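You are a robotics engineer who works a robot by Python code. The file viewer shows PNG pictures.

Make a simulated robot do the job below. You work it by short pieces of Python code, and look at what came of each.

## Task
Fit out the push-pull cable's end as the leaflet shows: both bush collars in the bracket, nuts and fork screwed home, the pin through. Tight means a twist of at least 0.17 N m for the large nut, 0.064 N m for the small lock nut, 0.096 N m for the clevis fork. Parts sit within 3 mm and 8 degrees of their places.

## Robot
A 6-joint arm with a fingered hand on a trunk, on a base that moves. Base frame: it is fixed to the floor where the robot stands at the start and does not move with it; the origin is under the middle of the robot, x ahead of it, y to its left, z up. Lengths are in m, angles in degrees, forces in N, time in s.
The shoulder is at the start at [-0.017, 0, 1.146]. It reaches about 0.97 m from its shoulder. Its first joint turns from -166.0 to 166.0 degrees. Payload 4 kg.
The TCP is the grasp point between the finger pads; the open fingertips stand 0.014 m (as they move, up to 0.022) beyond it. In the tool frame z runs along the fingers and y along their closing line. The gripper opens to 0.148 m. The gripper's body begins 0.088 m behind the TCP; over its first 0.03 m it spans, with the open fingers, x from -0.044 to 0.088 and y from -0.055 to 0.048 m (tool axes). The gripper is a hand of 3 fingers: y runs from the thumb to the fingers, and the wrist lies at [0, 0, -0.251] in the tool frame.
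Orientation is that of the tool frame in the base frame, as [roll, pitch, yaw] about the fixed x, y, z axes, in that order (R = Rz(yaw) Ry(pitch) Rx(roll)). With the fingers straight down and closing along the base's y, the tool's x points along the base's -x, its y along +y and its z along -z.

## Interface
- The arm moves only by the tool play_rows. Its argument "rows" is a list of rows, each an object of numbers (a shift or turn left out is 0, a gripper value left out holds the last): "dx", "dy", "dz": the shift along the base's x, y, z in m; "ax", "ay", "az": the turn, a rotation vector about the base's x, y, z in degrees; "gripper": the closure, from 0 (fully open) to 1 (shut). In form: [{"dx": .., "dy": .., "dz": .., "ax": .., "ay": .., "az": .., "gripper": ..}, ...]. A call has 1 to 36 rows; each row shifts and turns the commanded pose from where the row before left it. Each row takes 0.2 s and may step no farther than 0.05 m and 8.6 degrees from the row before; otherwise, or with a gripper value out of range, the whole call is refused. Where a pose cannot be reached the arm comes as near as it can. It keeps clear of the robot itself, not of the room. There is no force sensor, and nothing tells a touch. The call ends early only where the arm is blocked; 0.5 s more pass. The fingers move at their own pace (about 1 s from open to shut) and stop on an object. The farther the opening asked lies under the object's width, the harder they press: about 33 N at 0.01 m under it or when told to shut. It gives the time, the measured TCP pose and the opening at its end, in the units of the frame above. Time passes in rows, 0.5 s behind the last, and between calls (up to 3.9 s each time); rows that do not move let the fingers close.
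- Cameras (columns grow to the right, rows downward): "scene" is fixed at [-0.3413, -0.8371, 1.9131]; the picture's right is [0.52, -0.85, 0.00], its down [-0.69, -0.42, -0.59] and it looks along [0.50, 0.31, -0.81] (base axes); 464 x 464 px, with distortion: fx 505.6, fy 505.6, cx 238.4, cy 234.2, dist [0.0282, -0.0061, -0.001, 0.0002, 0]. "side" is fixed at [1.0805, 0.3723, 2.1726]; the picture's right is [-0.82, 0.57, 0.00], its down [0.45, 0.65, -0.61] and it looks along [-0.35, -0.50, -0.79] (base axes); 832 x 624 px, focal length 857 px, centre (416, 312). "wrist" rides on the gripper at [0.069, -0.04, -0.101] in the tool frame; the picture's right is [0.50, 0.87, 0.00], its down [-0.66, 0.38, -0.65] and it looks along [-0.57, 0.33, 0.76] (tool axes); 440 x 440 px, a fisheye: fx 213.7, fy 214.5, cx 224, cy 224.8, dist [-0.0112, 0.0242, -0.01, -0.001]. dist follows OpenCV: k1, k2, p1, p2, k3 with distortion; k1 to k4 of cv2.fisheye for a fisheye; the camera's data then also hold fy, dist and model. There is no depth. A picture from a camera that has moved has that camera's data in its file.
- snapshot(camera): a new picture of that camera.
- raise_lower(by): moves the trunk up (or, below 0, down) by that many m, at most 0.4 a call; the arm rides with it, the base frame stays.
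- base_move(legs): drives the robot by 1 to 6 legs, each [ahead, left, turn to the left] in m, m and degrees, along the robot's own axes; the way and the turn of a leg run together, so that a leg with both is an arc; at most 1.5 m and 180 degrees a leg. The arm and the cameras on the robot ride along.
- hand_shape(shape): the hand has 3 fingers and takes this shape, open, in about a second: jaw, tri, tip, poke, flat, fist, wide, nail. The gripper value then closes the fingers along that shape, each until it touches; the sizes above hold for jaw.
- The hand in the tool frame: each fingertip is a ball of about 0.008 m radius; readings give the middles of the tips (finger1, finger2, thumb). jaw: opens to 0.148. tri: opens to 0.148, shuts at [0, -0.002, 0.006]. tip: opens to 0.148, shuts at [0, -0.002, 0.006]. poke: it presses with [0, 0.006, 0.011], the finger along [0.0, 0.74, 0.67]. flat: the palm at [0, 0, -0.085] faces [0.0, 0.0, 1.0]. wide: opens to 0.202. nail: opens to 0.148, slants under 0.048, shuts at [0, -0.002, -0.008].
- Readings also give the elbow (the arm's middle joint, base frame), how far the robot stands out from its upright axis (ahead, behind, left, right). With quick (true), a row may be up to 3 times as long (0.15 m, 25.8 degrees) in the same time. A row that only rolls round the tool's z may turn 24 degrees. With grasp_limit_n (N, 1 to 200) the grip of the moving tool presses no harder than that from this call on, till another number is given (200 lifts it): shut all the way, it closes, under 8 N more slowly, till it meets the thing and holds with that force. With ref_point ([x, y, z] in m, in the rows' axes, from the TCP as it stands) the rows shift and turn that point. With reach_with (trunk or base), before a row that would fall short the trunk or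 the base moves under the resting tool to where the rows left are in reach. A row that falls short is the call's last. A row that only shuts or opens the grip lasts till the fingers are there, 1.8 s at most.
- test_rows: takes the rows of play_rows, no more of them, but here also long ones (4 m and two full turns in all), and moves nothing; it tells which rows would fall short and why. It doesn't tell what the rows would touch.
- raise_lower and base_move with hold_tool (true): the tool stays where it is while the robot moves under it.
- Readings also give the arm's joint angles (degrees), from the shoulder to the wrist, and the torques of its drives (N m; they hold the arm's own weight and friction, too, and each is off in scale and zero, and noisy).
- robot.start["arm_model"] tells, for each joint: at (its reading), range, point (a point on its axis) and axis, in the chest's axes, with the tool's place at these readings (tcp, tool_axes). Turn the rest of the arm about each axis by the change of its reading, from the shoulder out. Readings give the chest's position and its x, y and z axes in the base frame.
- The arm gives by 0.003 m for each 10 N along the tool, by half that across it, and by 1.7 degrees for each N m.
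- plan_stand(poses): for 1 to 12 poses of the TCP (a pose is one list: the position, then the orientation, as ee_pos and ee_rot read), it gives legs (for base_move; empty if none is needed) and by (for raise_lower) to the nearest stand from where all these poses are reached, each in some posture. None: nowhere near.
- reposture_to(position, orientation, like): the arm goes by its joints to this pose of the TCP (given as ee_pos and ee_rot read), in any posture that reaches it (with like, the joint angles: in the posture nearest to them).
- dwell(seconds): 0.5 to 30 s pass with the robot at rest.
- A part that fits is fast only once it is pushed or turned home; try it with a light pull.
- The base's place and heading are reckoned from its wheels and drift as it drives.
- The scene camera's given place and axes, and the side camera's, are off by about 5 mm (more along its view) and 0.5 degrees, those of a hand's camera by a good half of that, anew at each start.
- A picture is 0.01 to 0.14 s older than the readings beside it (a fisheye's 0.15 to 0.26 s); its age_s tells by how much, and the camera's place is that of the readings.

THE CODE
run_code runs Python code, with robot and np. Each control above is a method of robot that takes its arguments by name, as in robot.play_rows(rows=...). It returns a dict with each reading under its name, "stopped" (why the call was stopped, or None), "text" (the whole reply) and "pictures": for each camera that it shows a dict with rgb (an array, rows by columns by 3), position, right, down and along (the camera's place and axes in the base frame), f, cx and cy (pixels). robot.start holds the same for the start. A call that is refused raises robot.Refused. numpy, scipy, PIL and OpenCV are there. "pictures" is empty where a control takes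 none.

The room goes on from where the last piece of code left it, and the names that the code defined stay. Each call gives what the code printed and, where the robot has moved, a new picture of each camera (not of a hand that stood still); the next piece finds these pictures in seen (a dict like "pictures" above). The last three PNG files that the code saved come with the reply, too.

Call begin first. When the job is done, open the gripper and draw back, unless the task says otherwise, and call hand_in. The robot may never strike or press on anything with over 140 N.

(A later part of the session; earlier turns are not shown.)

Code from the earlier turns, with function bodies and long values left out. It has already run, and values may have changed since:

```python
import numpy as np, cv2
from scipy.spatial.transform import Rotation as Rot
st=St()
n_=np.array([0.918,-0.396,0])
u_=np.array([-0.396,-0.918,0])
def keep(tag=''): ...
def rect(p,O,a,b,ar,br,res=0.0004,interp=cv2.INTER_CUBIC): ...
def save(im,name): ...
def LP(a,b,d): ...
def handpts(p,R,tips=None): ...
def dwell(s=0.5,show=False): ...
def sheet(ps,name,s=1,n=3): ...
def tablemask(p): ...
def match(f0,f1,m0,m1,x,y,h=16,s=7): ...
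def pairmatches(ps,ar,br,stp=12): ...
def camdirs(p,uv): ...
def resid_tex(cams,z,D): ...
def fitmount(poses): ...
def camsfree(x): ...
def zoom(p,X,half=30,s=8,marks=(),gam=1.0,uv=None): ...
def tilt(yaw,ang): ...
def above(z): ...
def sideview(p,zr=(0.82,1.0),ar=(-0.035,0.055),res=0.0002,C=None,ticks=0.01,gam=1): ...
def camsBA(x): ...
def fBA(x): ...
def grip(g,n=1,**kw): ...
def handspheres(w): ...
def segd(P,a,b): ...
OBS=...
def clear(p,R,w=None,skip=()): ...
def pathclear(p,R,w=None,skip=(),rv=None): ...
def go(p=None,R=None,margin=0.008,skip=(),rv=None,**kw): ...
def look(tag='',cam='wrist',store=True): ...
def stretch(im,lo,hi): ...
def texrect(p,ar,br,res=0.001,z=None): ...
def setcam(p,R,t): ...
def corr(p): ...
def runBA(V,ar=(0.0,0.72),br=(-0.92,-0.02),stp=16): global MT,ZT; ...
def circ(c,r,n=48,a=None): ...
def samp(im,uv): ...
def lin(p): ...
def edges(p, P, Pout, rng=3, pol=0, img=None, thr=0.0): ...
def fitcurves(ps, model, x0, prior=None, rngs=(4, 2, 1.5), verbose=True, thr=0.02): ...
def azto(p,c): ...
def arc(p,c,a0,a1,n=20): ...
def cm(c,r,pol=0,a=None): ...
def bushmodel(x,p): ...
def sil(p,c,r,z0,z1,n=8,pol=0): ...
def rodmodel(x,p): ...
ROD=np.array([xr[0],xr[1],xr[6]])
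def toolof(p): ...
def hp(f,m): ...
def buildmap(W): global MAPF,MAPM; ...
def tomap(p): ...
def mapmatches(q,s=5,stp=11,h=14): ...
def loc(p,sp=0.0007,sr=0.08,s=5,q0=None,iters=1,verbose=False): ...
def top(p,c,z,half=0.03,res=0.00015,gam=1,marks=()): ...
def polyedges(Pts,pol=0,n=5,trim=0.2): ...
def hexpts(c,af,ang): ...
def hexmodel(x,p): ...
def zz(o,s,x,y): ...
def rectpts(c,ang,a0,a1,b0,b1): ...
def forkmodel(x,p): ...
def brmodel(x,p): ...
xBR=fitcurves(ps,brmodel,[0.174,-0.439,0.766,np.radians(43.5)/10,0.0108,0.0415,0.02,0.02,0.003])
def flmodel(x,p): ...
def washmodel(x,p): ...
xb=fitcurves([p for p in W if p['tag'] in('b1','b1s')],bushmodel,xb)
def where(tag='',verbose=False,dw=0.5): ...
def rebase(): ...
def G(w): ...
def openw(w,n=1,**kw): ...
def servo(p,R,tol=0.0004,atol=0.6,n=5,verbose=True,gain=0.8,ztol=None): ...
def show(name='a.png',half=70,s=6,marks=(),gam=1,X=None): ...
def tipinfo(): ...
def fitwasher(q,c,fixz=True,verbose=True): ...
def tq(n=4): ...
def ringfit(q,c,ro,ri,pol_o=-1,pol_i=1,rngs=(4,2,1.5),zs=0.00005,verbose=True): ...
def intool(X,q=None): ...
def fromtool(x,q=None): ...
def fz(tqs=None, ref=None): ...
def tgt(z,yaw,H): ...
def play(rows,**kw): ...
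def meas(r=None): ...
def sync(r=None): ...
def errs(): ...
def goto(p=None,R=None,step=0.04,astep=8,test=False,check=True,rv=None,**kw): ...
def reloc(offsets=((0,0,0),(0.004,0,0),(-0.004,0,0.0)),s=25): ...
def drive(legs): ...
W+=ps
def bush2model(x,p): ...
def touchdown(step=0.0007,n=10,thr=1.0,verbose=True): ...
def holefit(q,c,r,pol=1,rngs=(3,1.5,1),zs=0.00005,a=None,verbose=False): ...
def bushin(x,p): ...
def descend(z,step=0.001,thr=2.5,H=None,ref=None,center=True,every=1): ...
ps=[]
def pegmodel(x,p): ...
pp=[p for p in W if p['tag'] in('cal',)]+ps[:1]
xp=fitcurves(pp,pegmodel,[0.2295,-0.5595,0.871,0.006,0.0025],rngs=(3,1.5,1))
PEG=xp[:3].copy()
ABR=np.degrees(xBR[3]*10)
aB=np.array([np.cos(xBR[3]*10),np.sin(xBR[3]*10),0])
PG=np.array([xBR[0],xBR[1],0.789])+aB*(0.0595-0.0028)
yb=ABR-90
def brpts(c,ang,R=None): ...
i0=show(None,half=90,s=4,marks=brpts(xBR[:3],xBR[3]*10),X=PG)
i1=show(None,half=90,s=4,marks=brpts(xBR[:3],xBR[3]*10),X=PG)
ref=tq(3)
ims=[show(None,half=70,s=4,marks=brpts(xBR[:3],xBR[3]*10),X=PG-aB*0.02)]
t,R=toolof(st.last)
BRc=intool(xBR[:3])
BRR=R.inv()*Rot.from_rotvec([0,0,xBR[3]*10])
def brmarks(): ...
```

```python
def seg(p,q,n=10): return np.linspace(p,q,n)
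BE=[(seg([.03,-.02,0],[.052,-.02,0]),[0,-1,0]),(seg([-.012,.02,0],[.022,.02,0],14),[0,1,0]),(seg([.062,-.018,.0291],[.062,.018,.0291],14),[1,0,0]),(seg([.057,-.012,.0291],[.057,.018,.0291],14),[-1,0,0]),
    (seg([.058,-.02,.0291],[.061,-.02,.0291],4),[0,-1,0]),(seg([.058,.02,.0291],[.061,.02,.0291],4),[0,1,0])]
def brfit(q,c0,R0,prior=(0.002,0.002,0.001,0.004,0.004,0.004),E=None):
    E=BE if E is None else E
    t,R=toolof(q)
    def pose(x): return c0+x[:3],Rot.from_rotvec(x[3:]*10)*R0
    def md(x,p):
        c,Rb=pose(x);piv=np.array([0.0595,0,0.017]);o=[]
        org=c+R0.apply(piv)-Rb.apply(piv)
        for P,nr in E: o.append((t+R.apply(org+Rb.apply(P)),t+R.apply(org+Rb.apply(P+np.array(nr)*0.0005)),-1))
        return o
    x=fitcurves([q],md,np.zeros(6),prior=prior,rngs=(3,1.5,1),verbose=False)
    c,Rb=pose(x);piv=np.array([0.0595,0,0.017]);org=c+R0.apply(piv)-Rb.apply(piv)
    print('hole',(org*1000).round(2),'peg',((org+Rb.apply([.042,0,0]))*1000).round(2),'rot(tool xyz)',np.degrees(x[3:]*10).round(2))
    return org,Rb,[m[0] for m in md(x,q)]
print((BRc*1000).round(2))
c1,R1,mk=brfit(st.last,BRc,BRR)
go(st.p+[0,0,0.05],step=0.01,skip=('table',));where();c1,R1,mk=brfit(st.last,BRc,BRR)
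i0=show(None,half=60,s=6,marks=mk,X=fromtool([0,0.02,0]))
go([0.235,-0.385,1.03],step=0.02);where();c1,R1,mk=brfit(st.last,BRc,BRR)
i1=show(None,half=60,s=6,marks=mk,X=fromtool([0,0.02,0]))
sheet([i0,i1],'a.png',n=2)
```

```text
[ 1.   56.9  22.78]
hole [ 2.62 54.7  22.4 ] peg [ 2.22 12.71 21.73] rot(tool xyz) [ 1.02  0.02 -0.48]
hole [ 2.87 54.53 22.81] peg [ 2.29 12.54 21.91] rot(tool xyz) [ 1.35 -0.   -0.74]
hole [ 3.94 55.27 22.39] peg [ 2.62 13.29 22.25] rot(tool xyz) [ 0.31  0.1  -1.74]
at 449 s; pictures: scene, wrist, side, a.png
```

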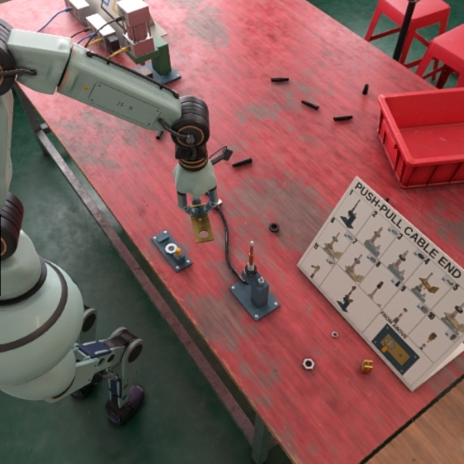

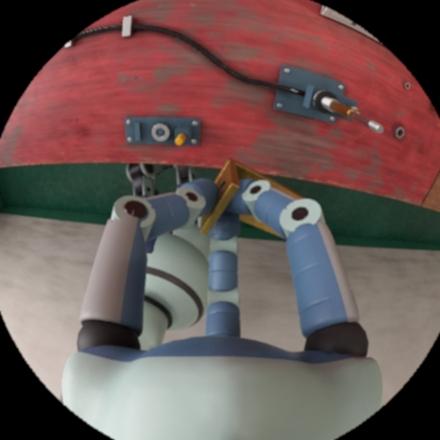

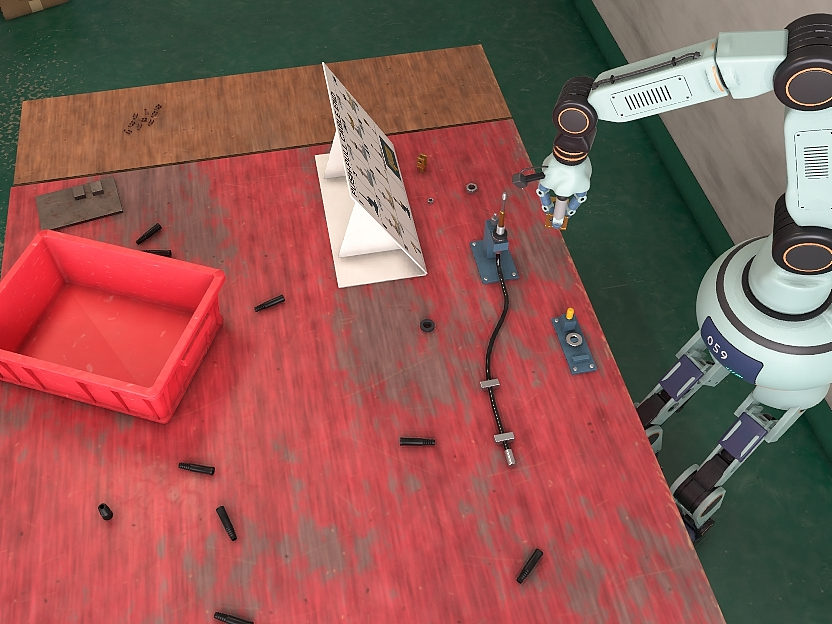

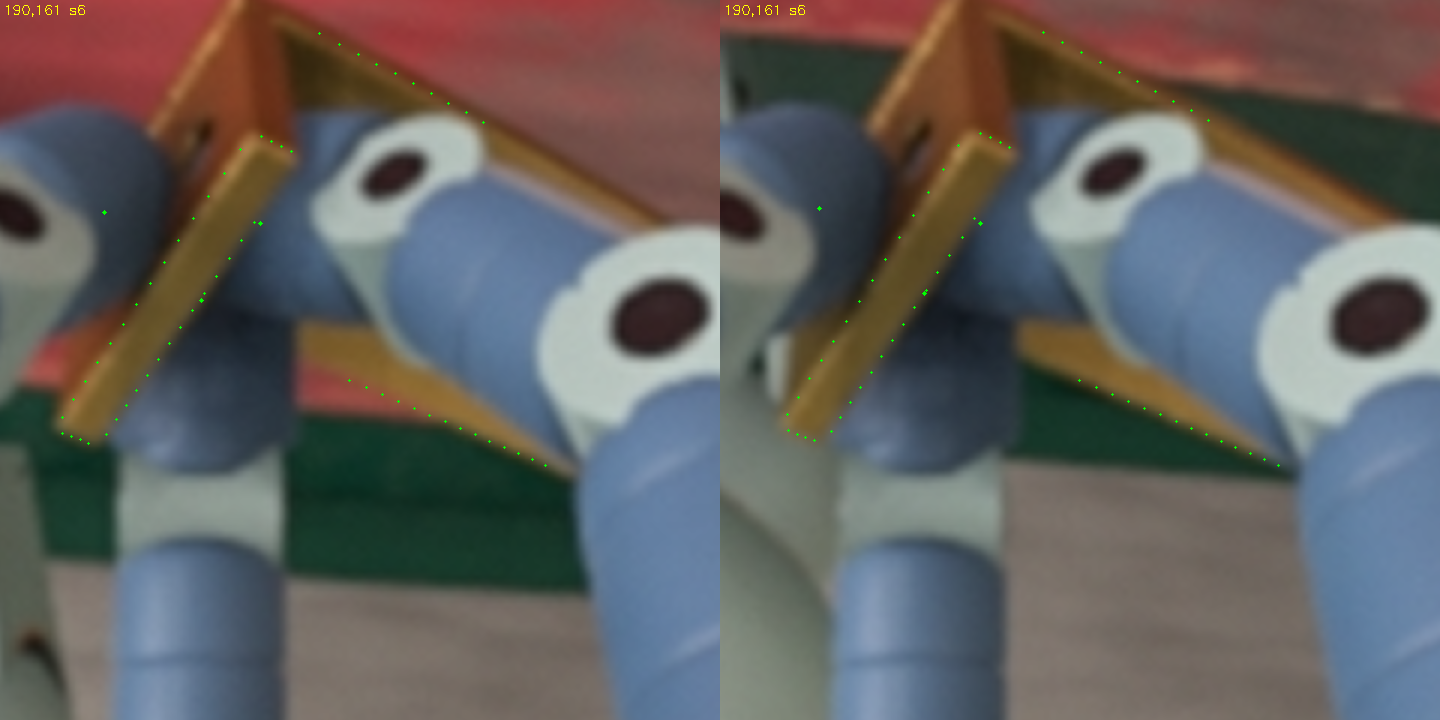

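```python
APEG=np.arctan2(PEG[1]-ROD[1],PEG[0]-ROD[0]);RBW=Rot.from_rotvec([0,0,APEG])
def brtarget(c1,R1,ztop):
    R=RBW*R1.inv();return above(ztop)-R.apply(c1),R
c1=np.array([0.003,0.0547,0.0225]);R1=Rot.from_rotvec([1.0,0,-0.85],degrees=True)*BRR
P,R=brtarget(c1,R1,1.015);print(P,R.as_euler('xyz',degrees=True))
go([0.24,-0.40,1.05],step=0.02)
go([0.26,-0.48,1.05],156,rv=np.array([0,0,156-yb]),astep=6)
go(P,R,step=0.02);servo(P,R,n=3)
c2,R2,mk=brfit(st.last,BRc,BRR)
i0=show(None,half=70,s=6,marks=mk,X=fromtool([0,0.02,0]))
ps_=look(cam='side');pc_=look(cam='scene')
save(i0,'a.png');sheet([zoom(ps_,above(1.0),40,9),zoom(pc_,above(1.0),40,9)],'b.png',n=2)
```

```text
[ 0.2269 -0.5726  1.0367] [179.1151   0.0971 156.2013]
 servo [0.15 1.02 1.04] [ 0.16 -0.2  -0.02] 419
 servo [-0.79  0.61 -0.56] [ 0.15 -0.2  -0.02] 420
 servo [-0.38 -0.49 -0.16] [ 0.2  -0.21 -0.02] 427
hole [ 3.51 55.24 24.33] peg [ 1.82 13.29 23.1 ] rot(tool xyz) [ 1.8  -0.17 -2.25]
at 461 s; pictures: scene, wrist, side, a.png, b.png
```

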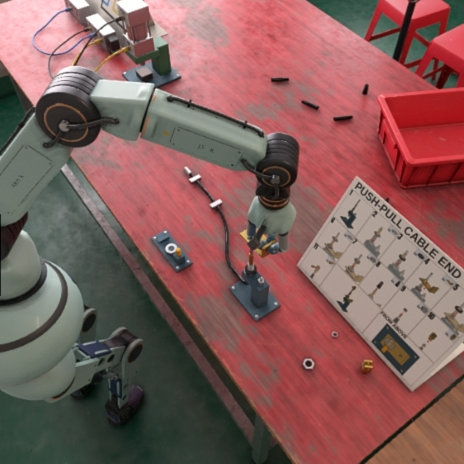

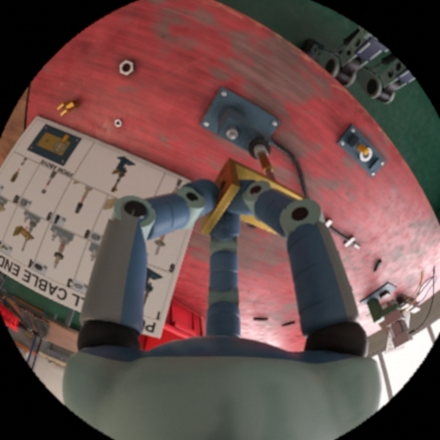

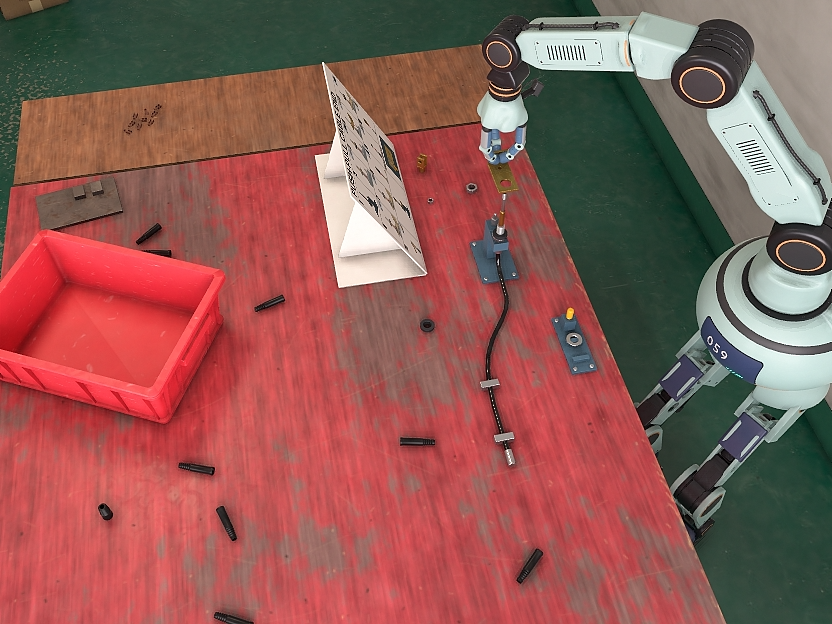

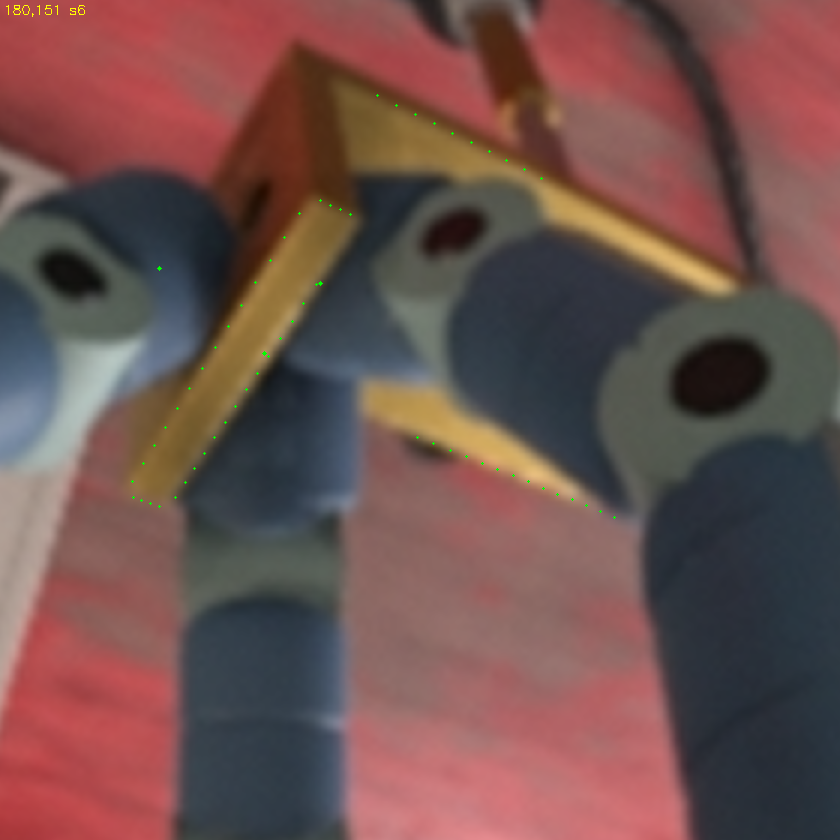

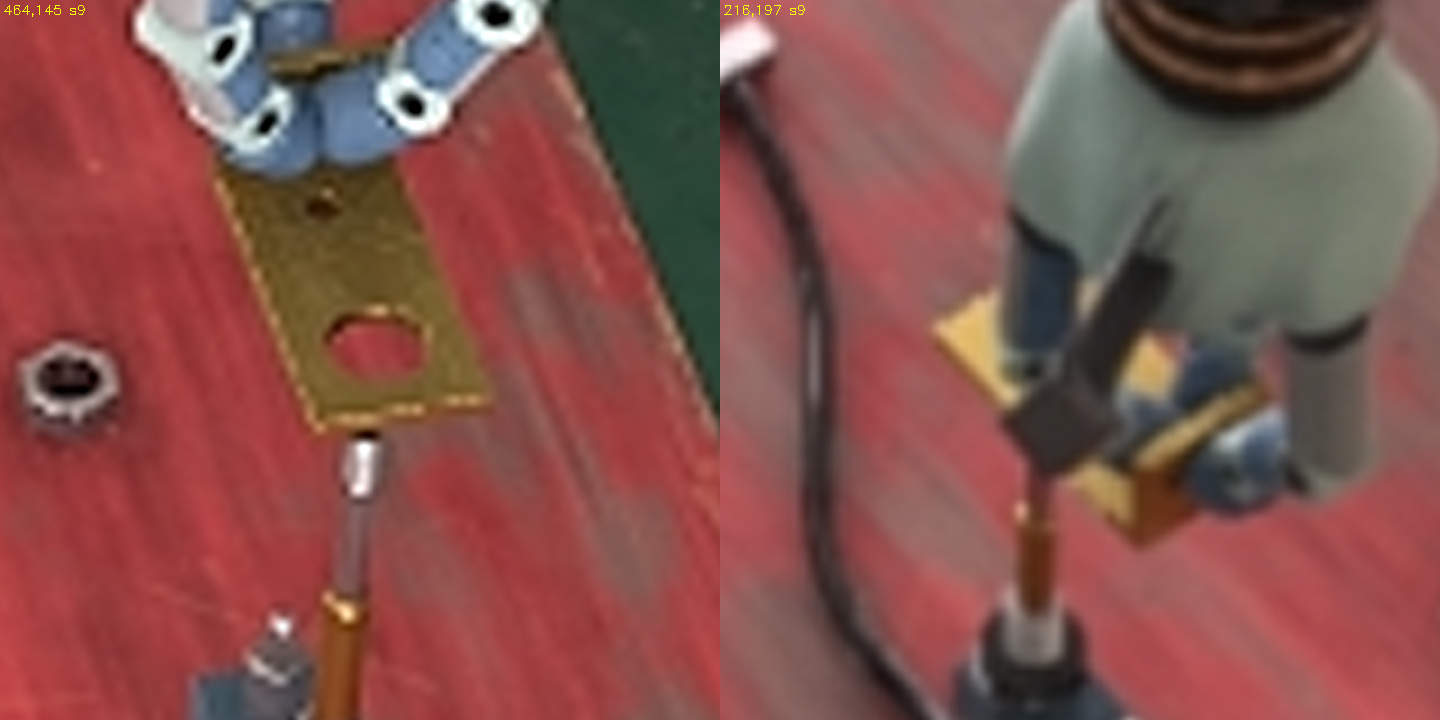

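```python
c1=np.array([0.0035,0.0552,0.0237]);R1=Rot.from_rotvec([1.6,-0.1,-1.8],degrees=True)*BRR
P,R=brtarget(c1,R1,1.0);goto(P,R)
P,R=brtarget(c1,R1,0.905);print(pathclear(P,R,w=0.004));goto(P,R,step=0.012);servo(P,R,n=2)
P,R=brtarget(c1,R1,0.893);goto(P,R,step=0.004);servo(P,R,n=4)
c2,R2,mk=brfit(st.last,BRc,BRR)
i0=show(None,half=70,s=6,marks=mk,X=fromtool([0,0.02,0]))
ps_=look(cam='side');pc_=look(cam='scene')
save(i0,'a.png');sheet([zoom(ps_,above(0.89),30,12),zoom(pc_,above(0.89),30,12)],'b.png',n=2)
```

```text
(np.float64(0.0292), 'rod')
 servo [ 0.78 -0.04 -0.39] [ 0.11 -0.16 -0.44] 238
 servo [-0.28 -0.39  0.09] [ 0.06 -0.22 -0.46] 233
 servo [-0.05 -0.26  0.06] [ 0.08 -0.16 -0.45] 215
hole [ 3.65 55.72 24.16] peg [ 1.78 13.77 23.36] rot(tool xyz) [ 1.22 -0.1  -2.5 ]
at 466 s; pictures: scene, wrist, side, a.png, b.png
```

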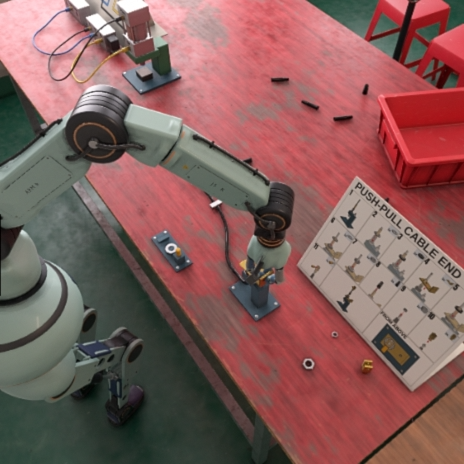

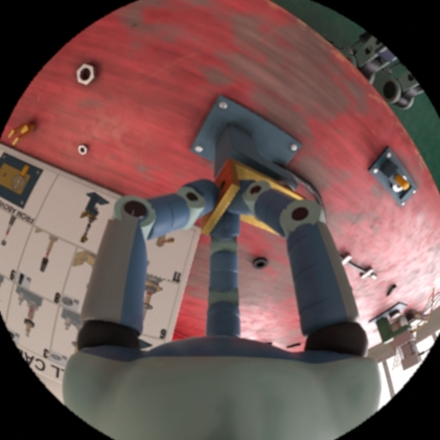

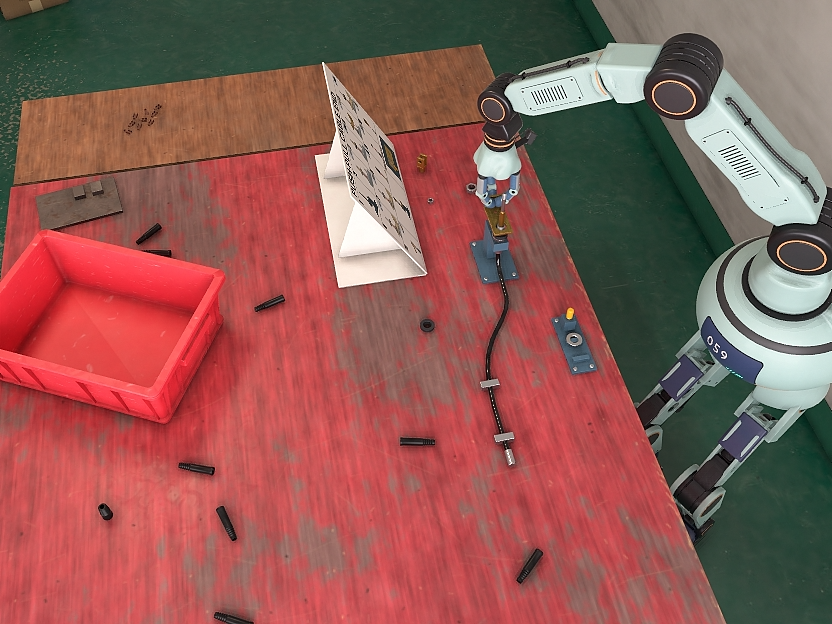

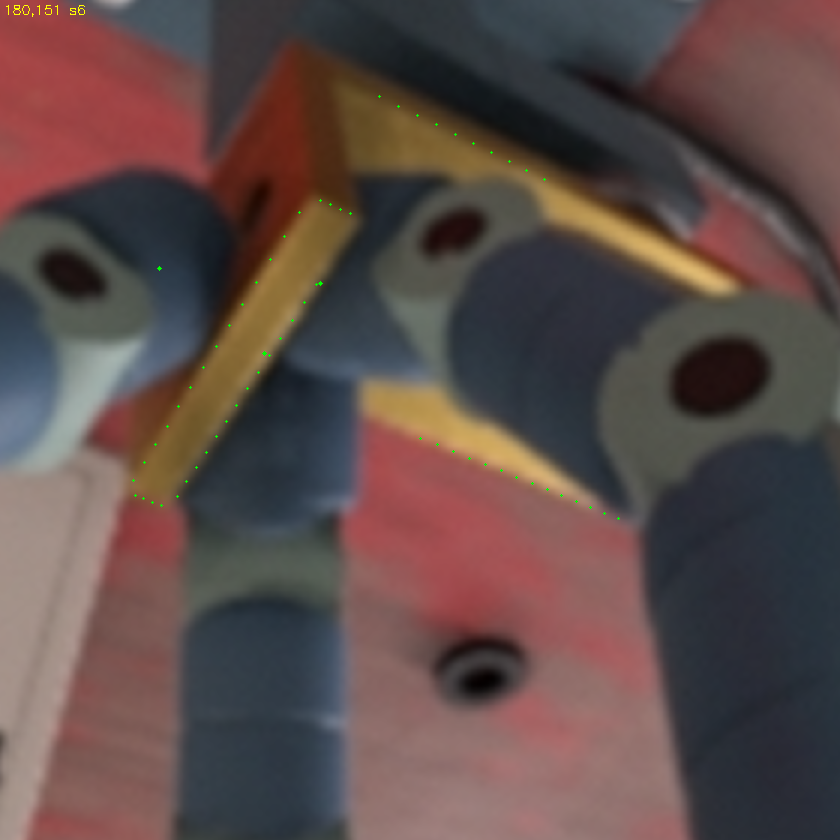

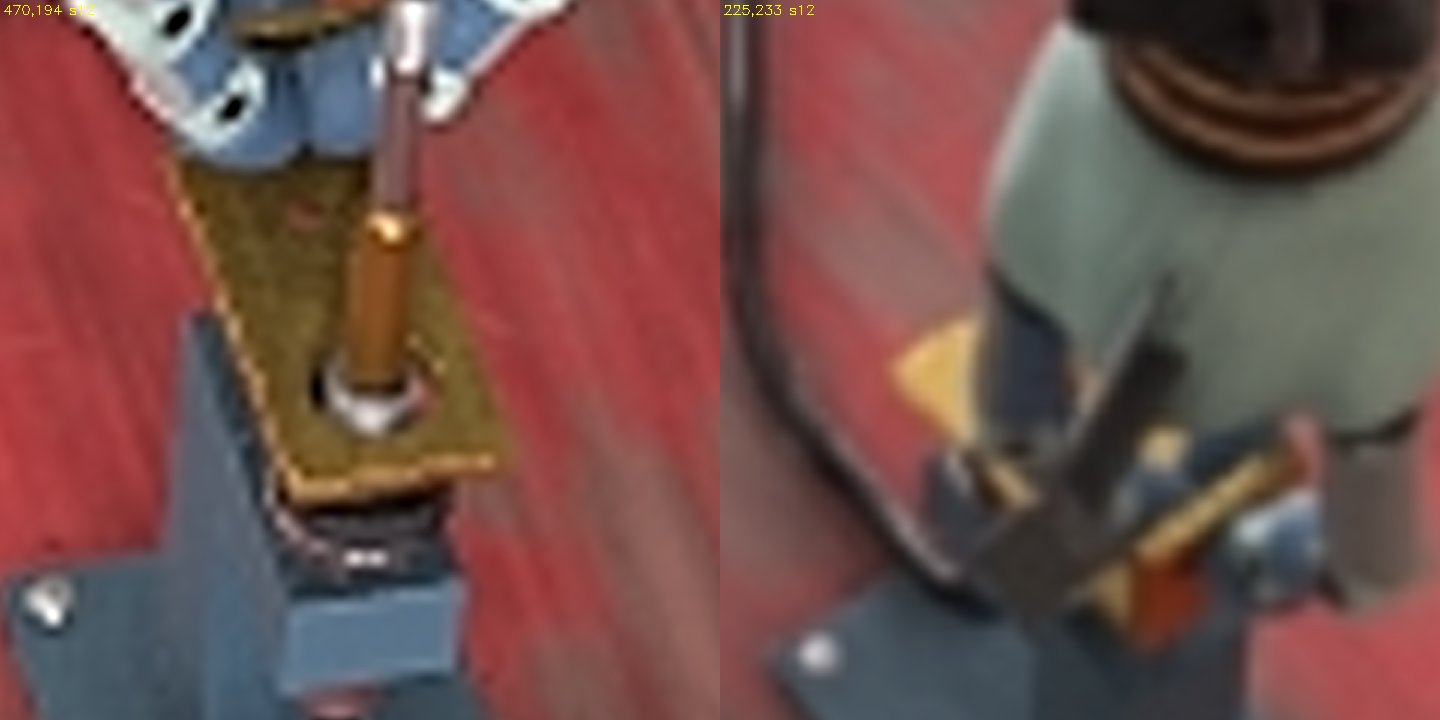

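```python
c1=np.array([0.0036,0.0556,0.0241]);R1=Rot.from_rotvec([1.4,-0.1,-2.3],degrees=True)*BRR
P,R=brtarget(c1,R1,0.891);servo(P,R,n=4,tol=0.0003,atol=0.35)
ref=tq(4);pg1=c1+R1.apply([.042,0,0])
def brstate():
    h=fromtool(c1);g=fromtool(pg1);return h,g
e=np.zeros(2)
for i in range(18):
    play([dict(dz=-0.001,dx=-e[0],dy=-e[1])]);where();F=fz(tq(2),ref);h,g=brstate()
    print(round(h[2],4),((h-ROD)[:2]*1000).round(2),((g-PEG)[:2]*1000).round(2),F.round(2))
    off=(g-PEG)[:2];e=off*0.5 if np.linalg.norm(off)>0.0005 else np.zeros(2)
    if F[2]>2.5: break
c2,R2,mk=brfit(st.last,BRc,BRR)
ps_=look(cam='side');pc_=look(cam='scene')
sheet([zoom(ps_,above(0.885),30,12),zoom(pc_,above(0.885),30,12)],'b.png',n=2)
```

```text
servo [-0.57 -0.29 -1.45] [-0.12 -0.07 -0.95] 215
 servo [-0.69 -0.41  0.03] [-0.02 -0.12  0.06] 212
 servo [0.2  0.19 0.53] [-0.03 -0.09  0.05] 208
 servo [0.08 0.15 0.05] [ 0.01 -0.11  0.05] 213
0.8904 [-0.1  -0.26] [-0.08 -0.12] [-0.04  0.07 -0.06 -0.02 -0.04  0.01]
0.89 [-0.03 -0.29] [-0.01 -0.15] [ 0.12  0.4   0.42 -0.03  0.   -0.  ]
0.8897 [ 0.17 -0.2 ] [ 0.2  -0.05] [ 0.    0.59  0.99 -0.02 -0.05 -0.01]
0.8876 [-0.32 -0.17] [-0.31 -0.03] [ 1.44  2.08  0.41  0.08 -0.02 -0.01]
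0.8864 [ 0.28 -0.31] [ 0.3  -0.17] [ 0.68  2.34  0.58  0.09 -0.02 -0.  ]
0.886 [ 0.39 -0.08] [0.41 0.07] [ 0.47  1.    0.25  0.1  -0.02  0.01]
0.8847 [-0.03 -0.26] [-0.02 -0.11] [ 1.32  2.27 -0.    0.01 -0.05 -0.  ]
0.8842 [ 0.03 -0.13] [0.04 0.02] [ 0.66  1.06  0.38  0.05 -0.01 -0.01]
0.8829 [ 0.68 -0.41] [ 0.7  -0.26] [ 0.23  1.79  0.32  0.07 -0.   -0.  ]
0.8826 [ 0.34 -0.48] [ 0.35 -0.34] [ 1.58  2.14  0.62  0.11  0.03 -0.01]
0.8811 [ 0.03 -0.24] [ 0.05 -0.09] [0.89 0.87 0.35 0.12 0.04 0.01]
0.88 [ 0.06 -0.27] [ 0.08 -0.12] [ 0.02 -0.32  0.99  0.09 -0.01 -0.  ]
0.8783 [ 0.17 -0.05] [0.21 0.08] [0.28 0.14 0.21 0.1  0.01 0.01]
0.8779 [ 0.18 -0.16] [ 0.2  -0.02] [ 0.1  -0.2   3.19 -0.02 -0.06  0.02]
hole [ 4.65 56.26 20.93] peg [ 2.8  14.31 21.75] rot(tool xyz) [-0.98  0.81 -2.48]
at 491 s; pictures: scene, wrist, side, b.png
```

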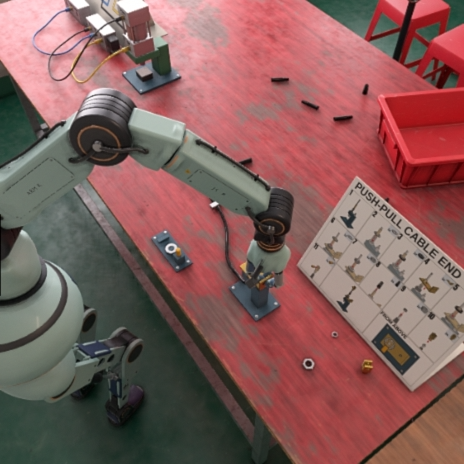

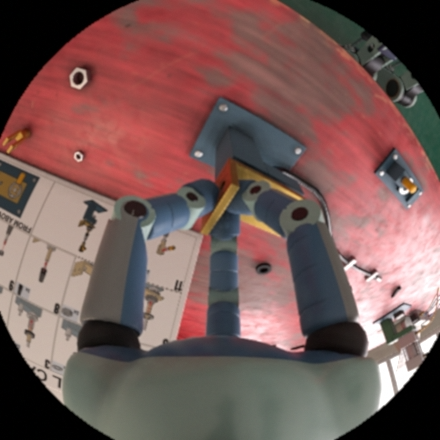

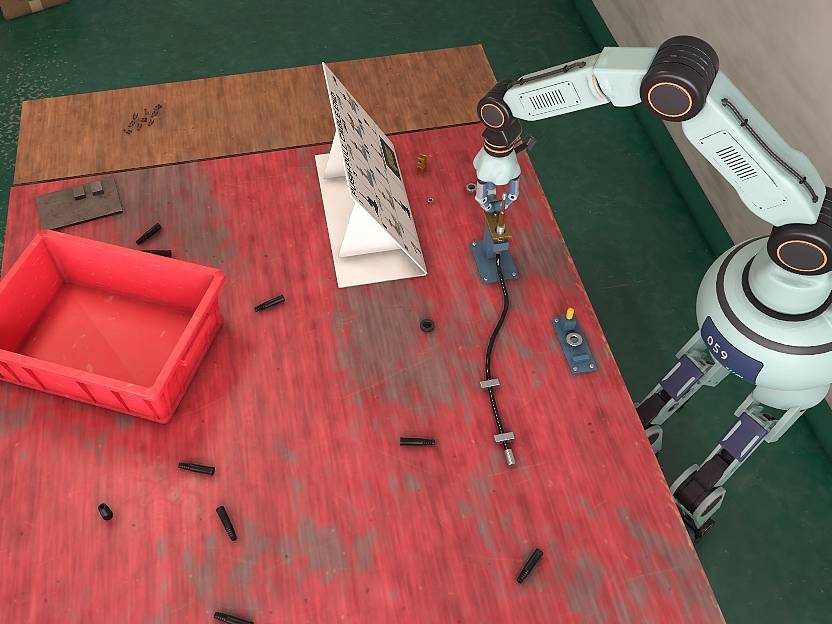

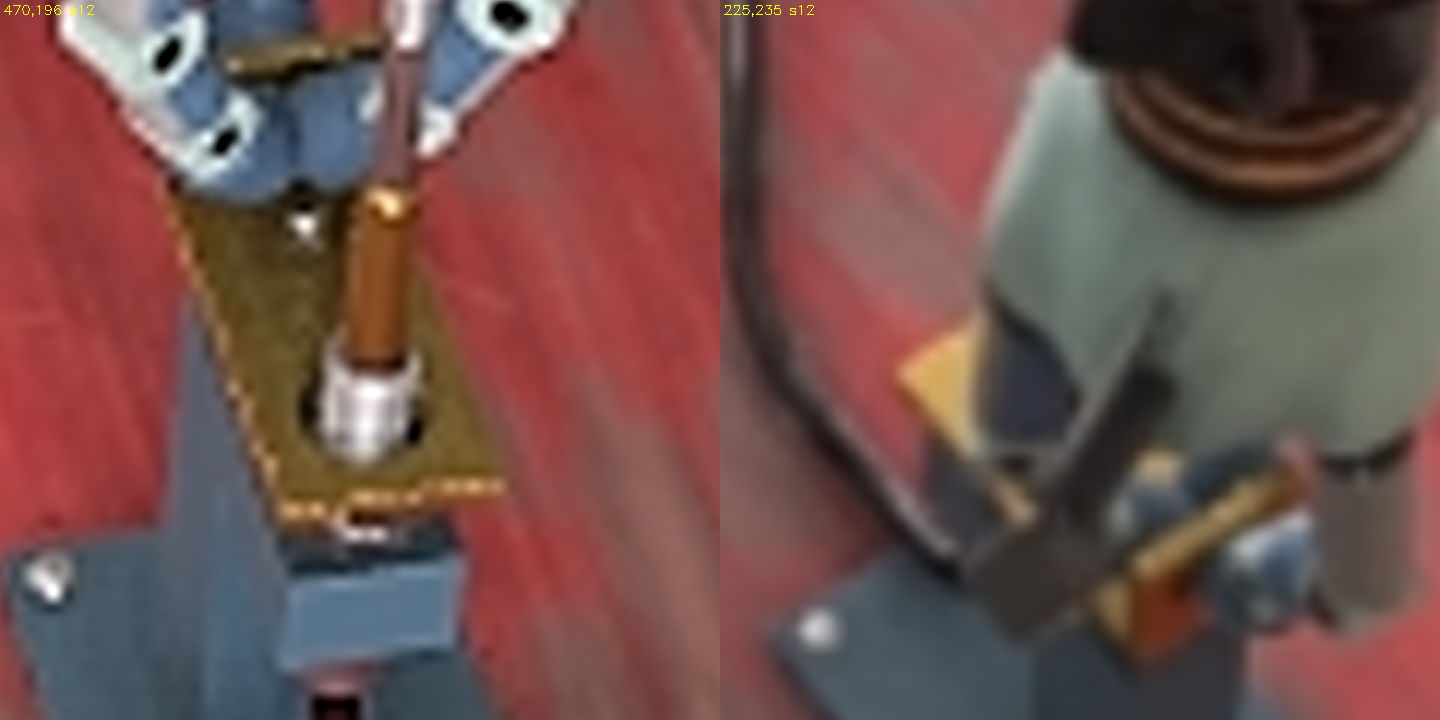

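```python
play([dict(dz=0.0005)]);openw(0.03,1,grasp_limit_n=5);dwell(1.0)
goto(st.p+[0,0,0.03],step=0.01);goto([st.p[0],st.p[1],1.02],step=0.025)
goto(above(1.02),126);openw(0.10,1);ps=[]
def orbit(yaws,z=0.925,tl=0,ps=None,zt=0.95):
    ps=[] if ps is None else ps
    for y in yaws:
        if tl==0: goto(above(z),y)
        else:
            goto(above(zt+0.02),y);goto(above(zt+0.02),tilt(y,tl));goto(above(zt))
        where();ps.append(st.last)
        if tl: goto(above(zt+0.02));goto(above(zt+0.02),y)
    return ps
orbit([126,36,-54],0.935,ps=ps);orbit([-54,20],tl=33,ps=ps,zt=0.955)
sheet([zoom(p,above(0.877)+0.01*u_,50,5,gam=0.6) for p in ps],'a.png')
sheet([top(p,ROD+0.015*u_,0.877,0.05,0.0002,gam=0.6,marks=[circ(ROD,0.0107),circ(PEG,0.003)]) for p in ps[:3]],'b.png')
```

```text
at 518 s; pictures: scene, wrist, side, a.png, b.png
```

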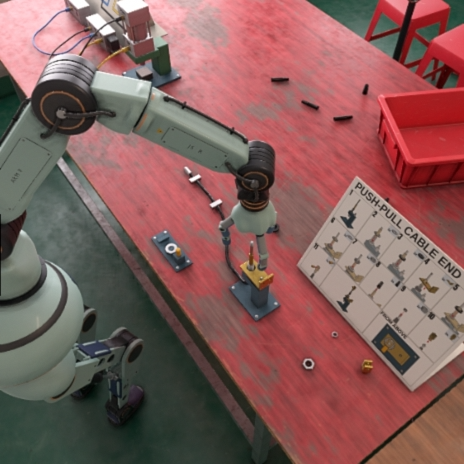

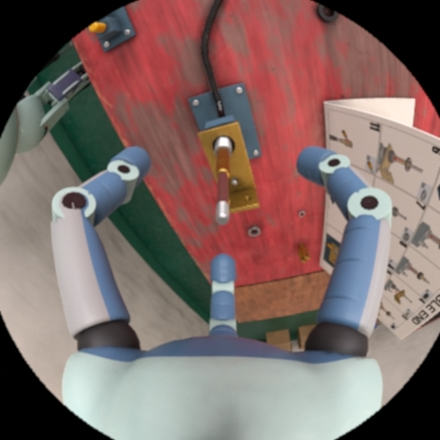

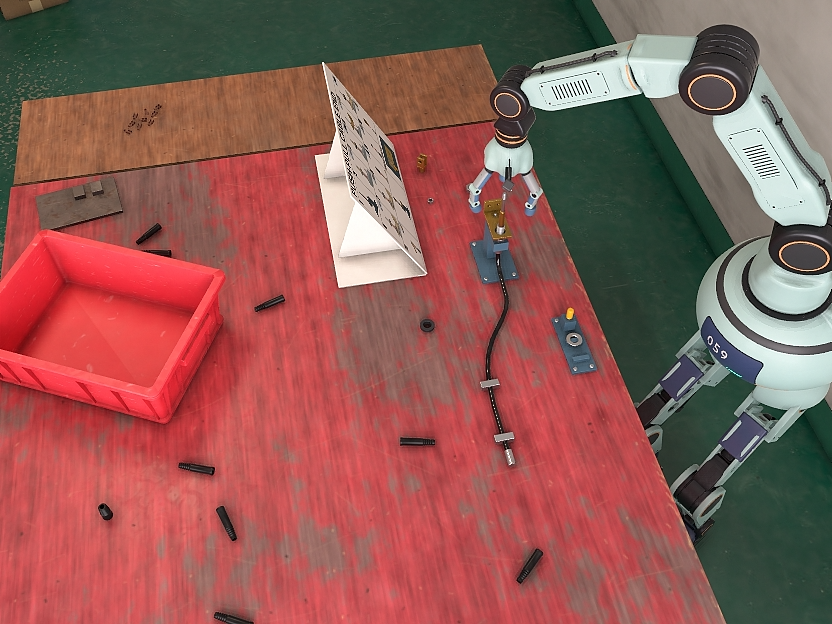

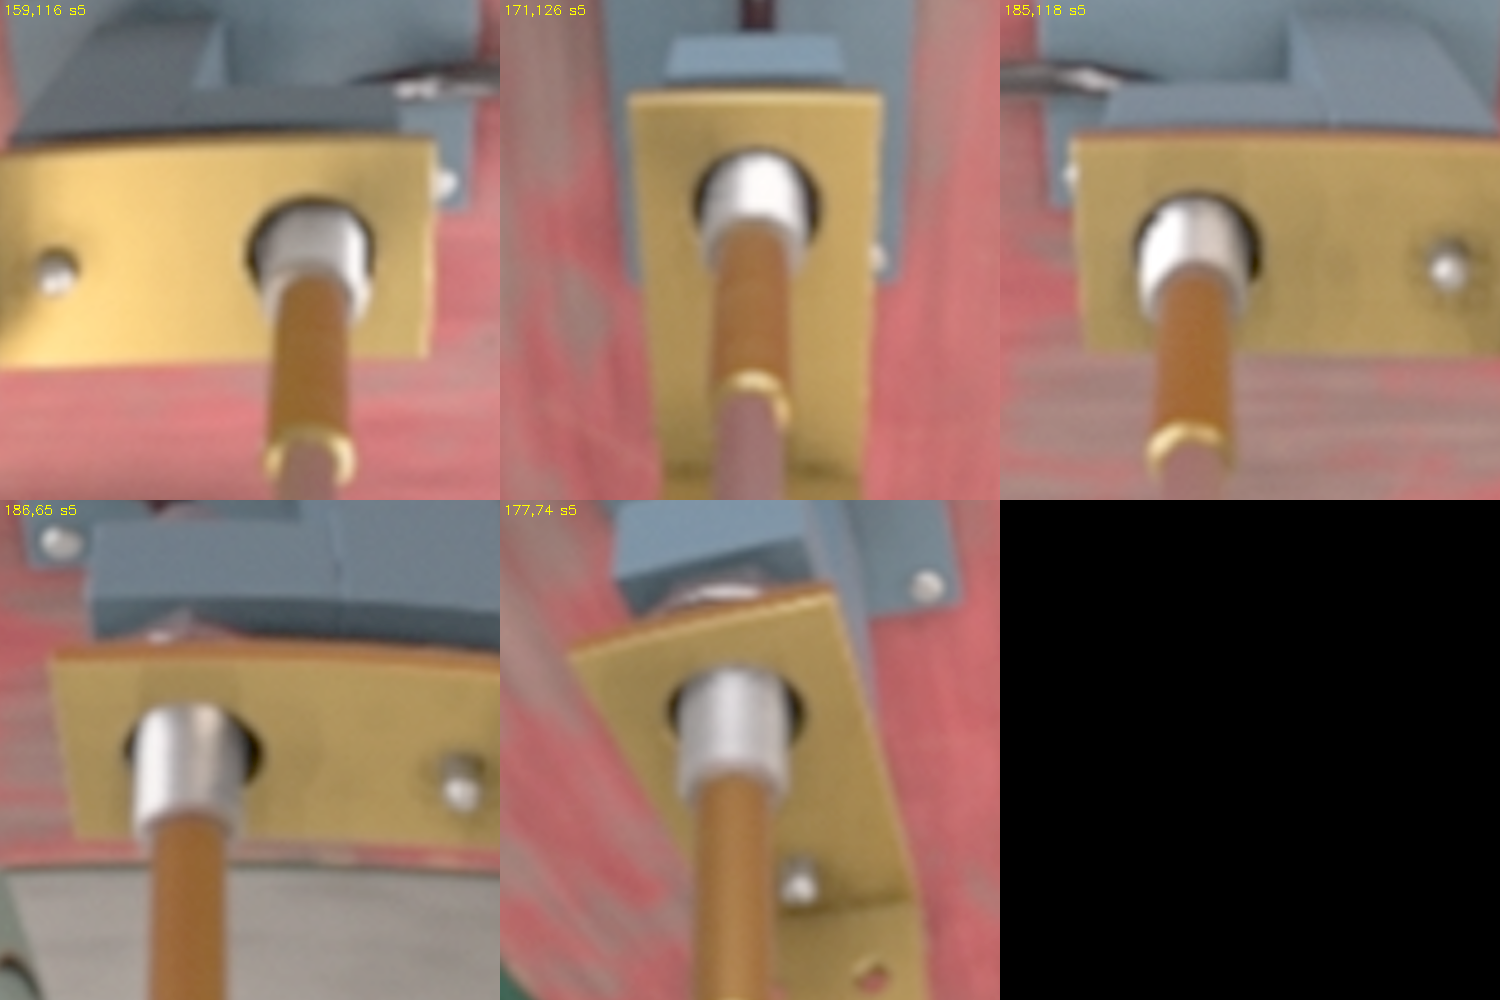

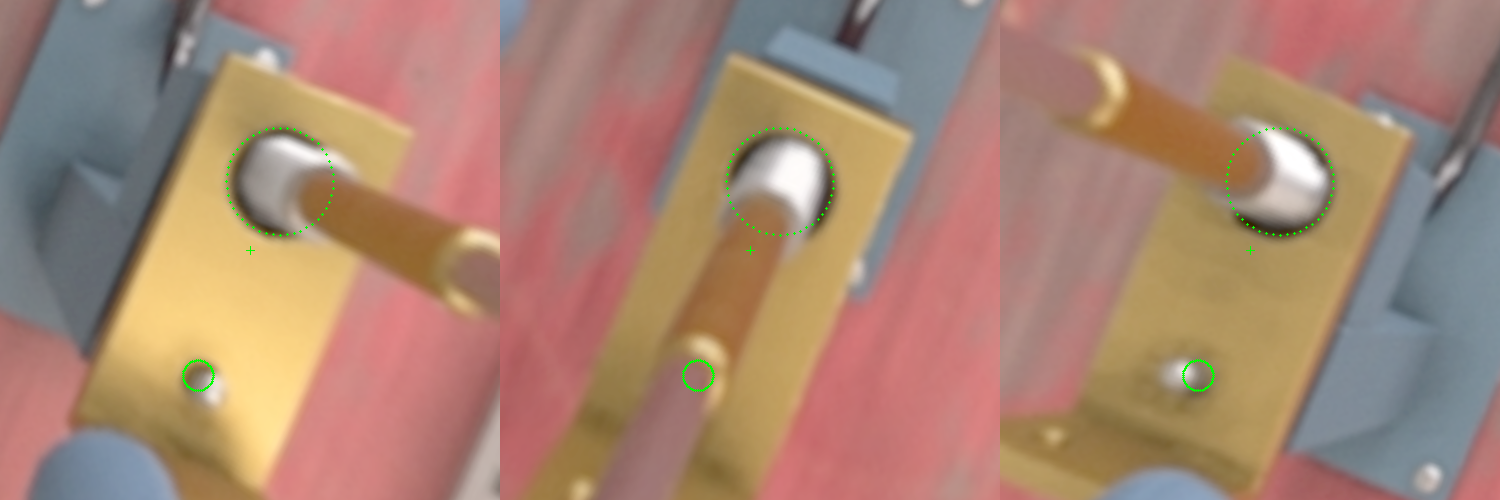

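```python
def brworld(x,p):
    Rb=Rot.from_rotvec(x[3:6]*10)*RBW;c=x[:3];o=[]
    E=[(seg([-.018,-.02,0],[.05,-.02,0],20),[0,-1,0]),(seg([-.018,.02,0],[.05,.02,0],20),[0,1,0]),(seg([-.0203,-.018,0],[-.0203,.018,0],12),[-1,0,0])]
    for P,nr in E: o.append((c+Rb.apply(P),c+Rb.apply(P+np.array(nr)*0.0005),-1))
    return o
xw=fitcurves(ps,brworld,[ROD[0],ROD[1],0.877,0,0,0],rngs=(2.5,1.5,1))
Rb=Rot.from_rotvec(xw[3:6]*10)*RBW
print('hole off',(xw[:2]-ROD[:2])*1000,'top z at hole',xw[2],'at peg',(xw[:3]+Rb.apply([.042,0,0])),'tilt in bracket axes',RBW.inv().apply(np.degrees(xw[3:6]*10)))
sheet([zoom(p,above(0.877)+0.015*u_,55,5,[m[0] for m in brworld(xw,p)],gam=0.8) for p in ps],'a.png')
```

```text
fit [ 0.2468 -0.5216  0.8778 -0.0004  0.0019 -0.0003] med 0.28 n 230
hole off [ 0.3758 -0.5792] top z at hole 0.8777772136271393 at peg [ 0.2303 -0.5602  0.8783] tilt in bracket axes [-0.8953 -0.6442 -0.1627]
at 518 s; pictures: a.png
```

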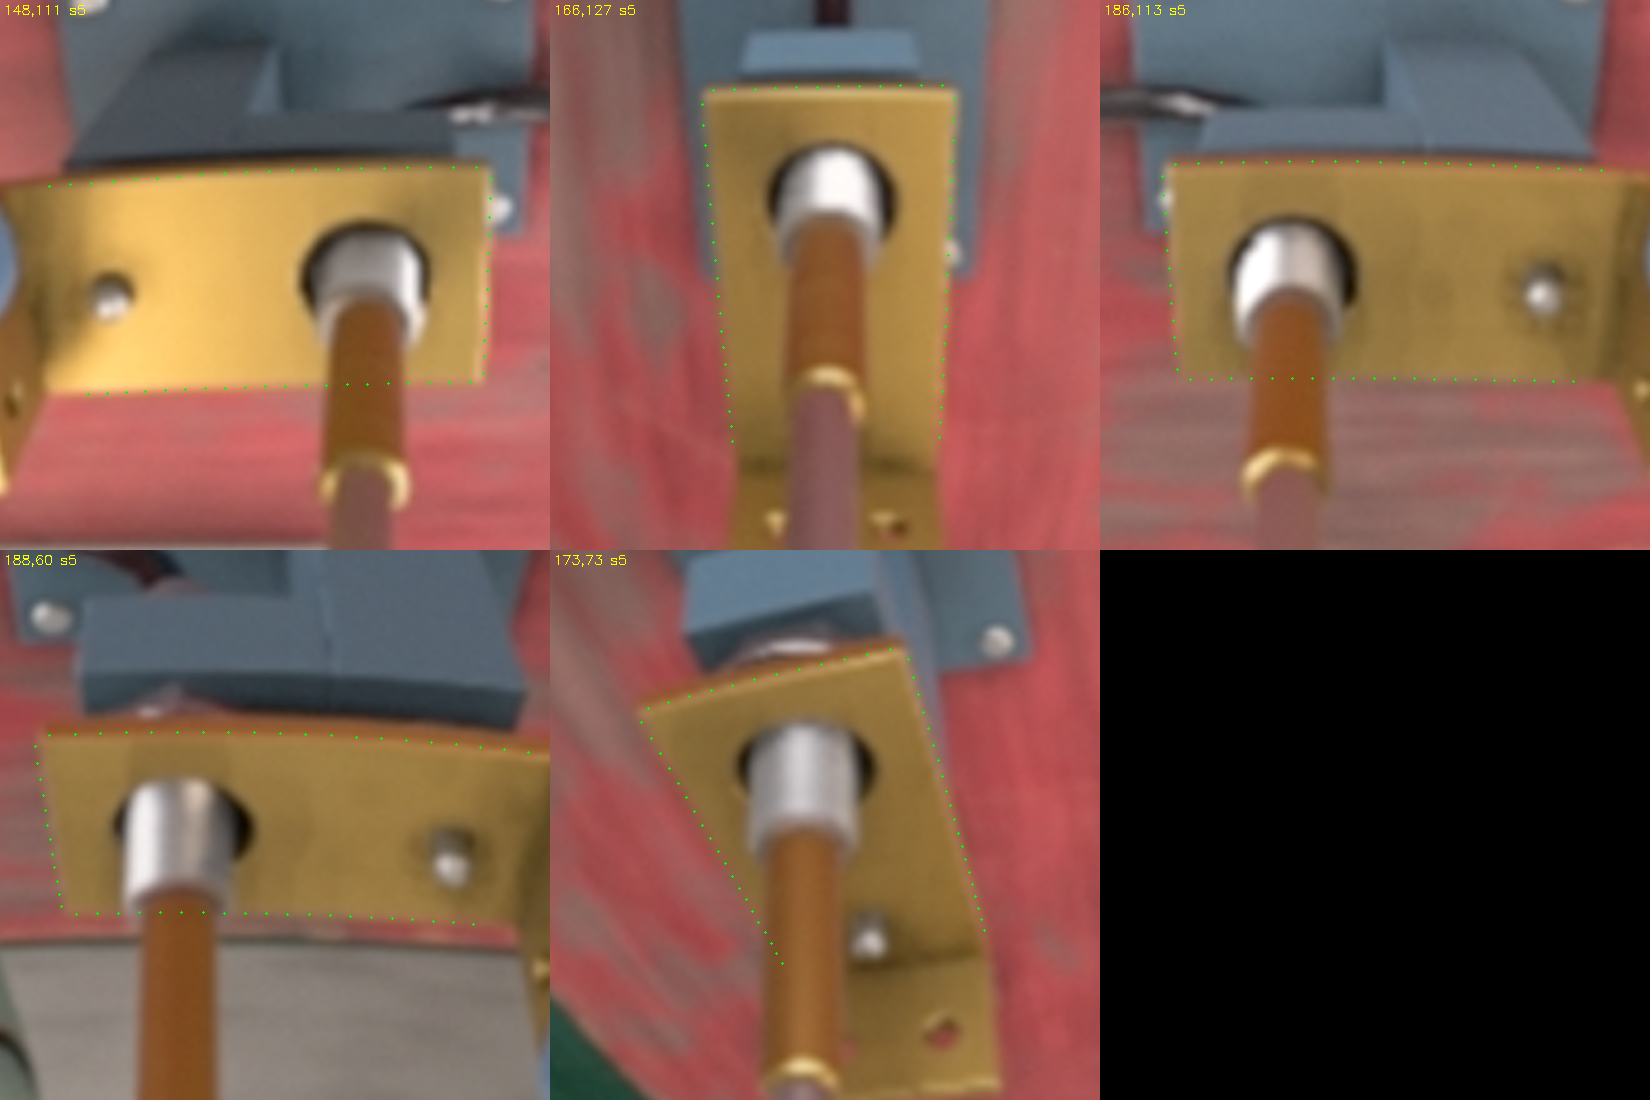

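```python
OBS['flange']=(above(0.897)+0.0595*u_-0.012*n_,above(0.897)+0.0595*u_+0.012*n_,0.012)
goto(above(1.03),step=0.03);go([0.40,-0.43,1.02],96.7);openw(0.044,1)
B1=xb[:3].copy()
go([B1[0],B1[1],0.81]);servo([B1[0],B1[1],0.81],96.7,n=2)
x=fitcurves([st.last],bushmodel,xb,prior=[.01,.01,.0001,.0002,.0002,.0002]);B1=x[:3]
goto([B1[0],B1[1],0.780],step=0.008);servo([B1[0],B1[1],0.7775],96.7,n=4)
t,ref=touchdown()
i0=show(None,s=5,gam=0.6,marks=[m[0] for m in bushmodel(x,st.last)])
grip(1.0,grasp_limit_n=4);print(tipinfo());t,R=where();print(t,tipinfo(),fz(tq(2),ref).round(2))
i1=show(None,s=5,gam=0.6,marks=[m[0] for m in bushmodel(x,st.last)])
xx,mk=holefit(st.last,B1,0.0083);HB=intool(xx);print(HB*1000)
sheet([i0,i1],'a.png',n=2)
```

```text
servo [ 0.73  0.22 -1.03] [0.08 0.06 0.23] 230
 servo [-0.65  0.6  -0.07] [0.1  0.09 0.24] 227
fit [ 0.4621 -0.475   0.7694  0.0151  0.0083  0.7641] med 0.2 n 92
 servo [-1.45  0.37 -1.68] [0.01 0.06 0.24] 126
 servo [-0.14  0.09  0.16] [0.03 0.05 0.24] 117
0.7768 [ 0.4622 -0.4751  0.7773] [-0.16  0.07 -0.15 -0.02 -0.07 -0.01]
0.7761 [ 0.4622 -0.4751  0.7763] [ 0.08 -0.21 -0.26  0.04  0.02 -0.01]
0.7754 [ 0.4622 -0.4751  0.775 ] [-0.52  0.39  0.77 -0.08 -0.16  0.  ]
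0.7747 [ 0.4621 -0.4751  0.775 ] [ 0.28 -0.1   0.66  0.04  0.07  0.  ]
0.774 [ 0.4621 -0.475   0.775 ] [ 0.09 -0.34  2.51  0.01 -0.12  0.01]
w 0.0287 r [23.2 22.8 21.5] z [5.8 5.4 6.8]
[ 0.4619 -0.4752  0.7756] w 0.0255 r [21.3 20.9 19.7] z [5.9 6.8 6.5] [ 0.78 -0.68  2.65 -0.02  0.12 -0.03]
[0.1132 1.1694 6.2573]
at 538 s; pictures: scene, wrist, side, a.png
```

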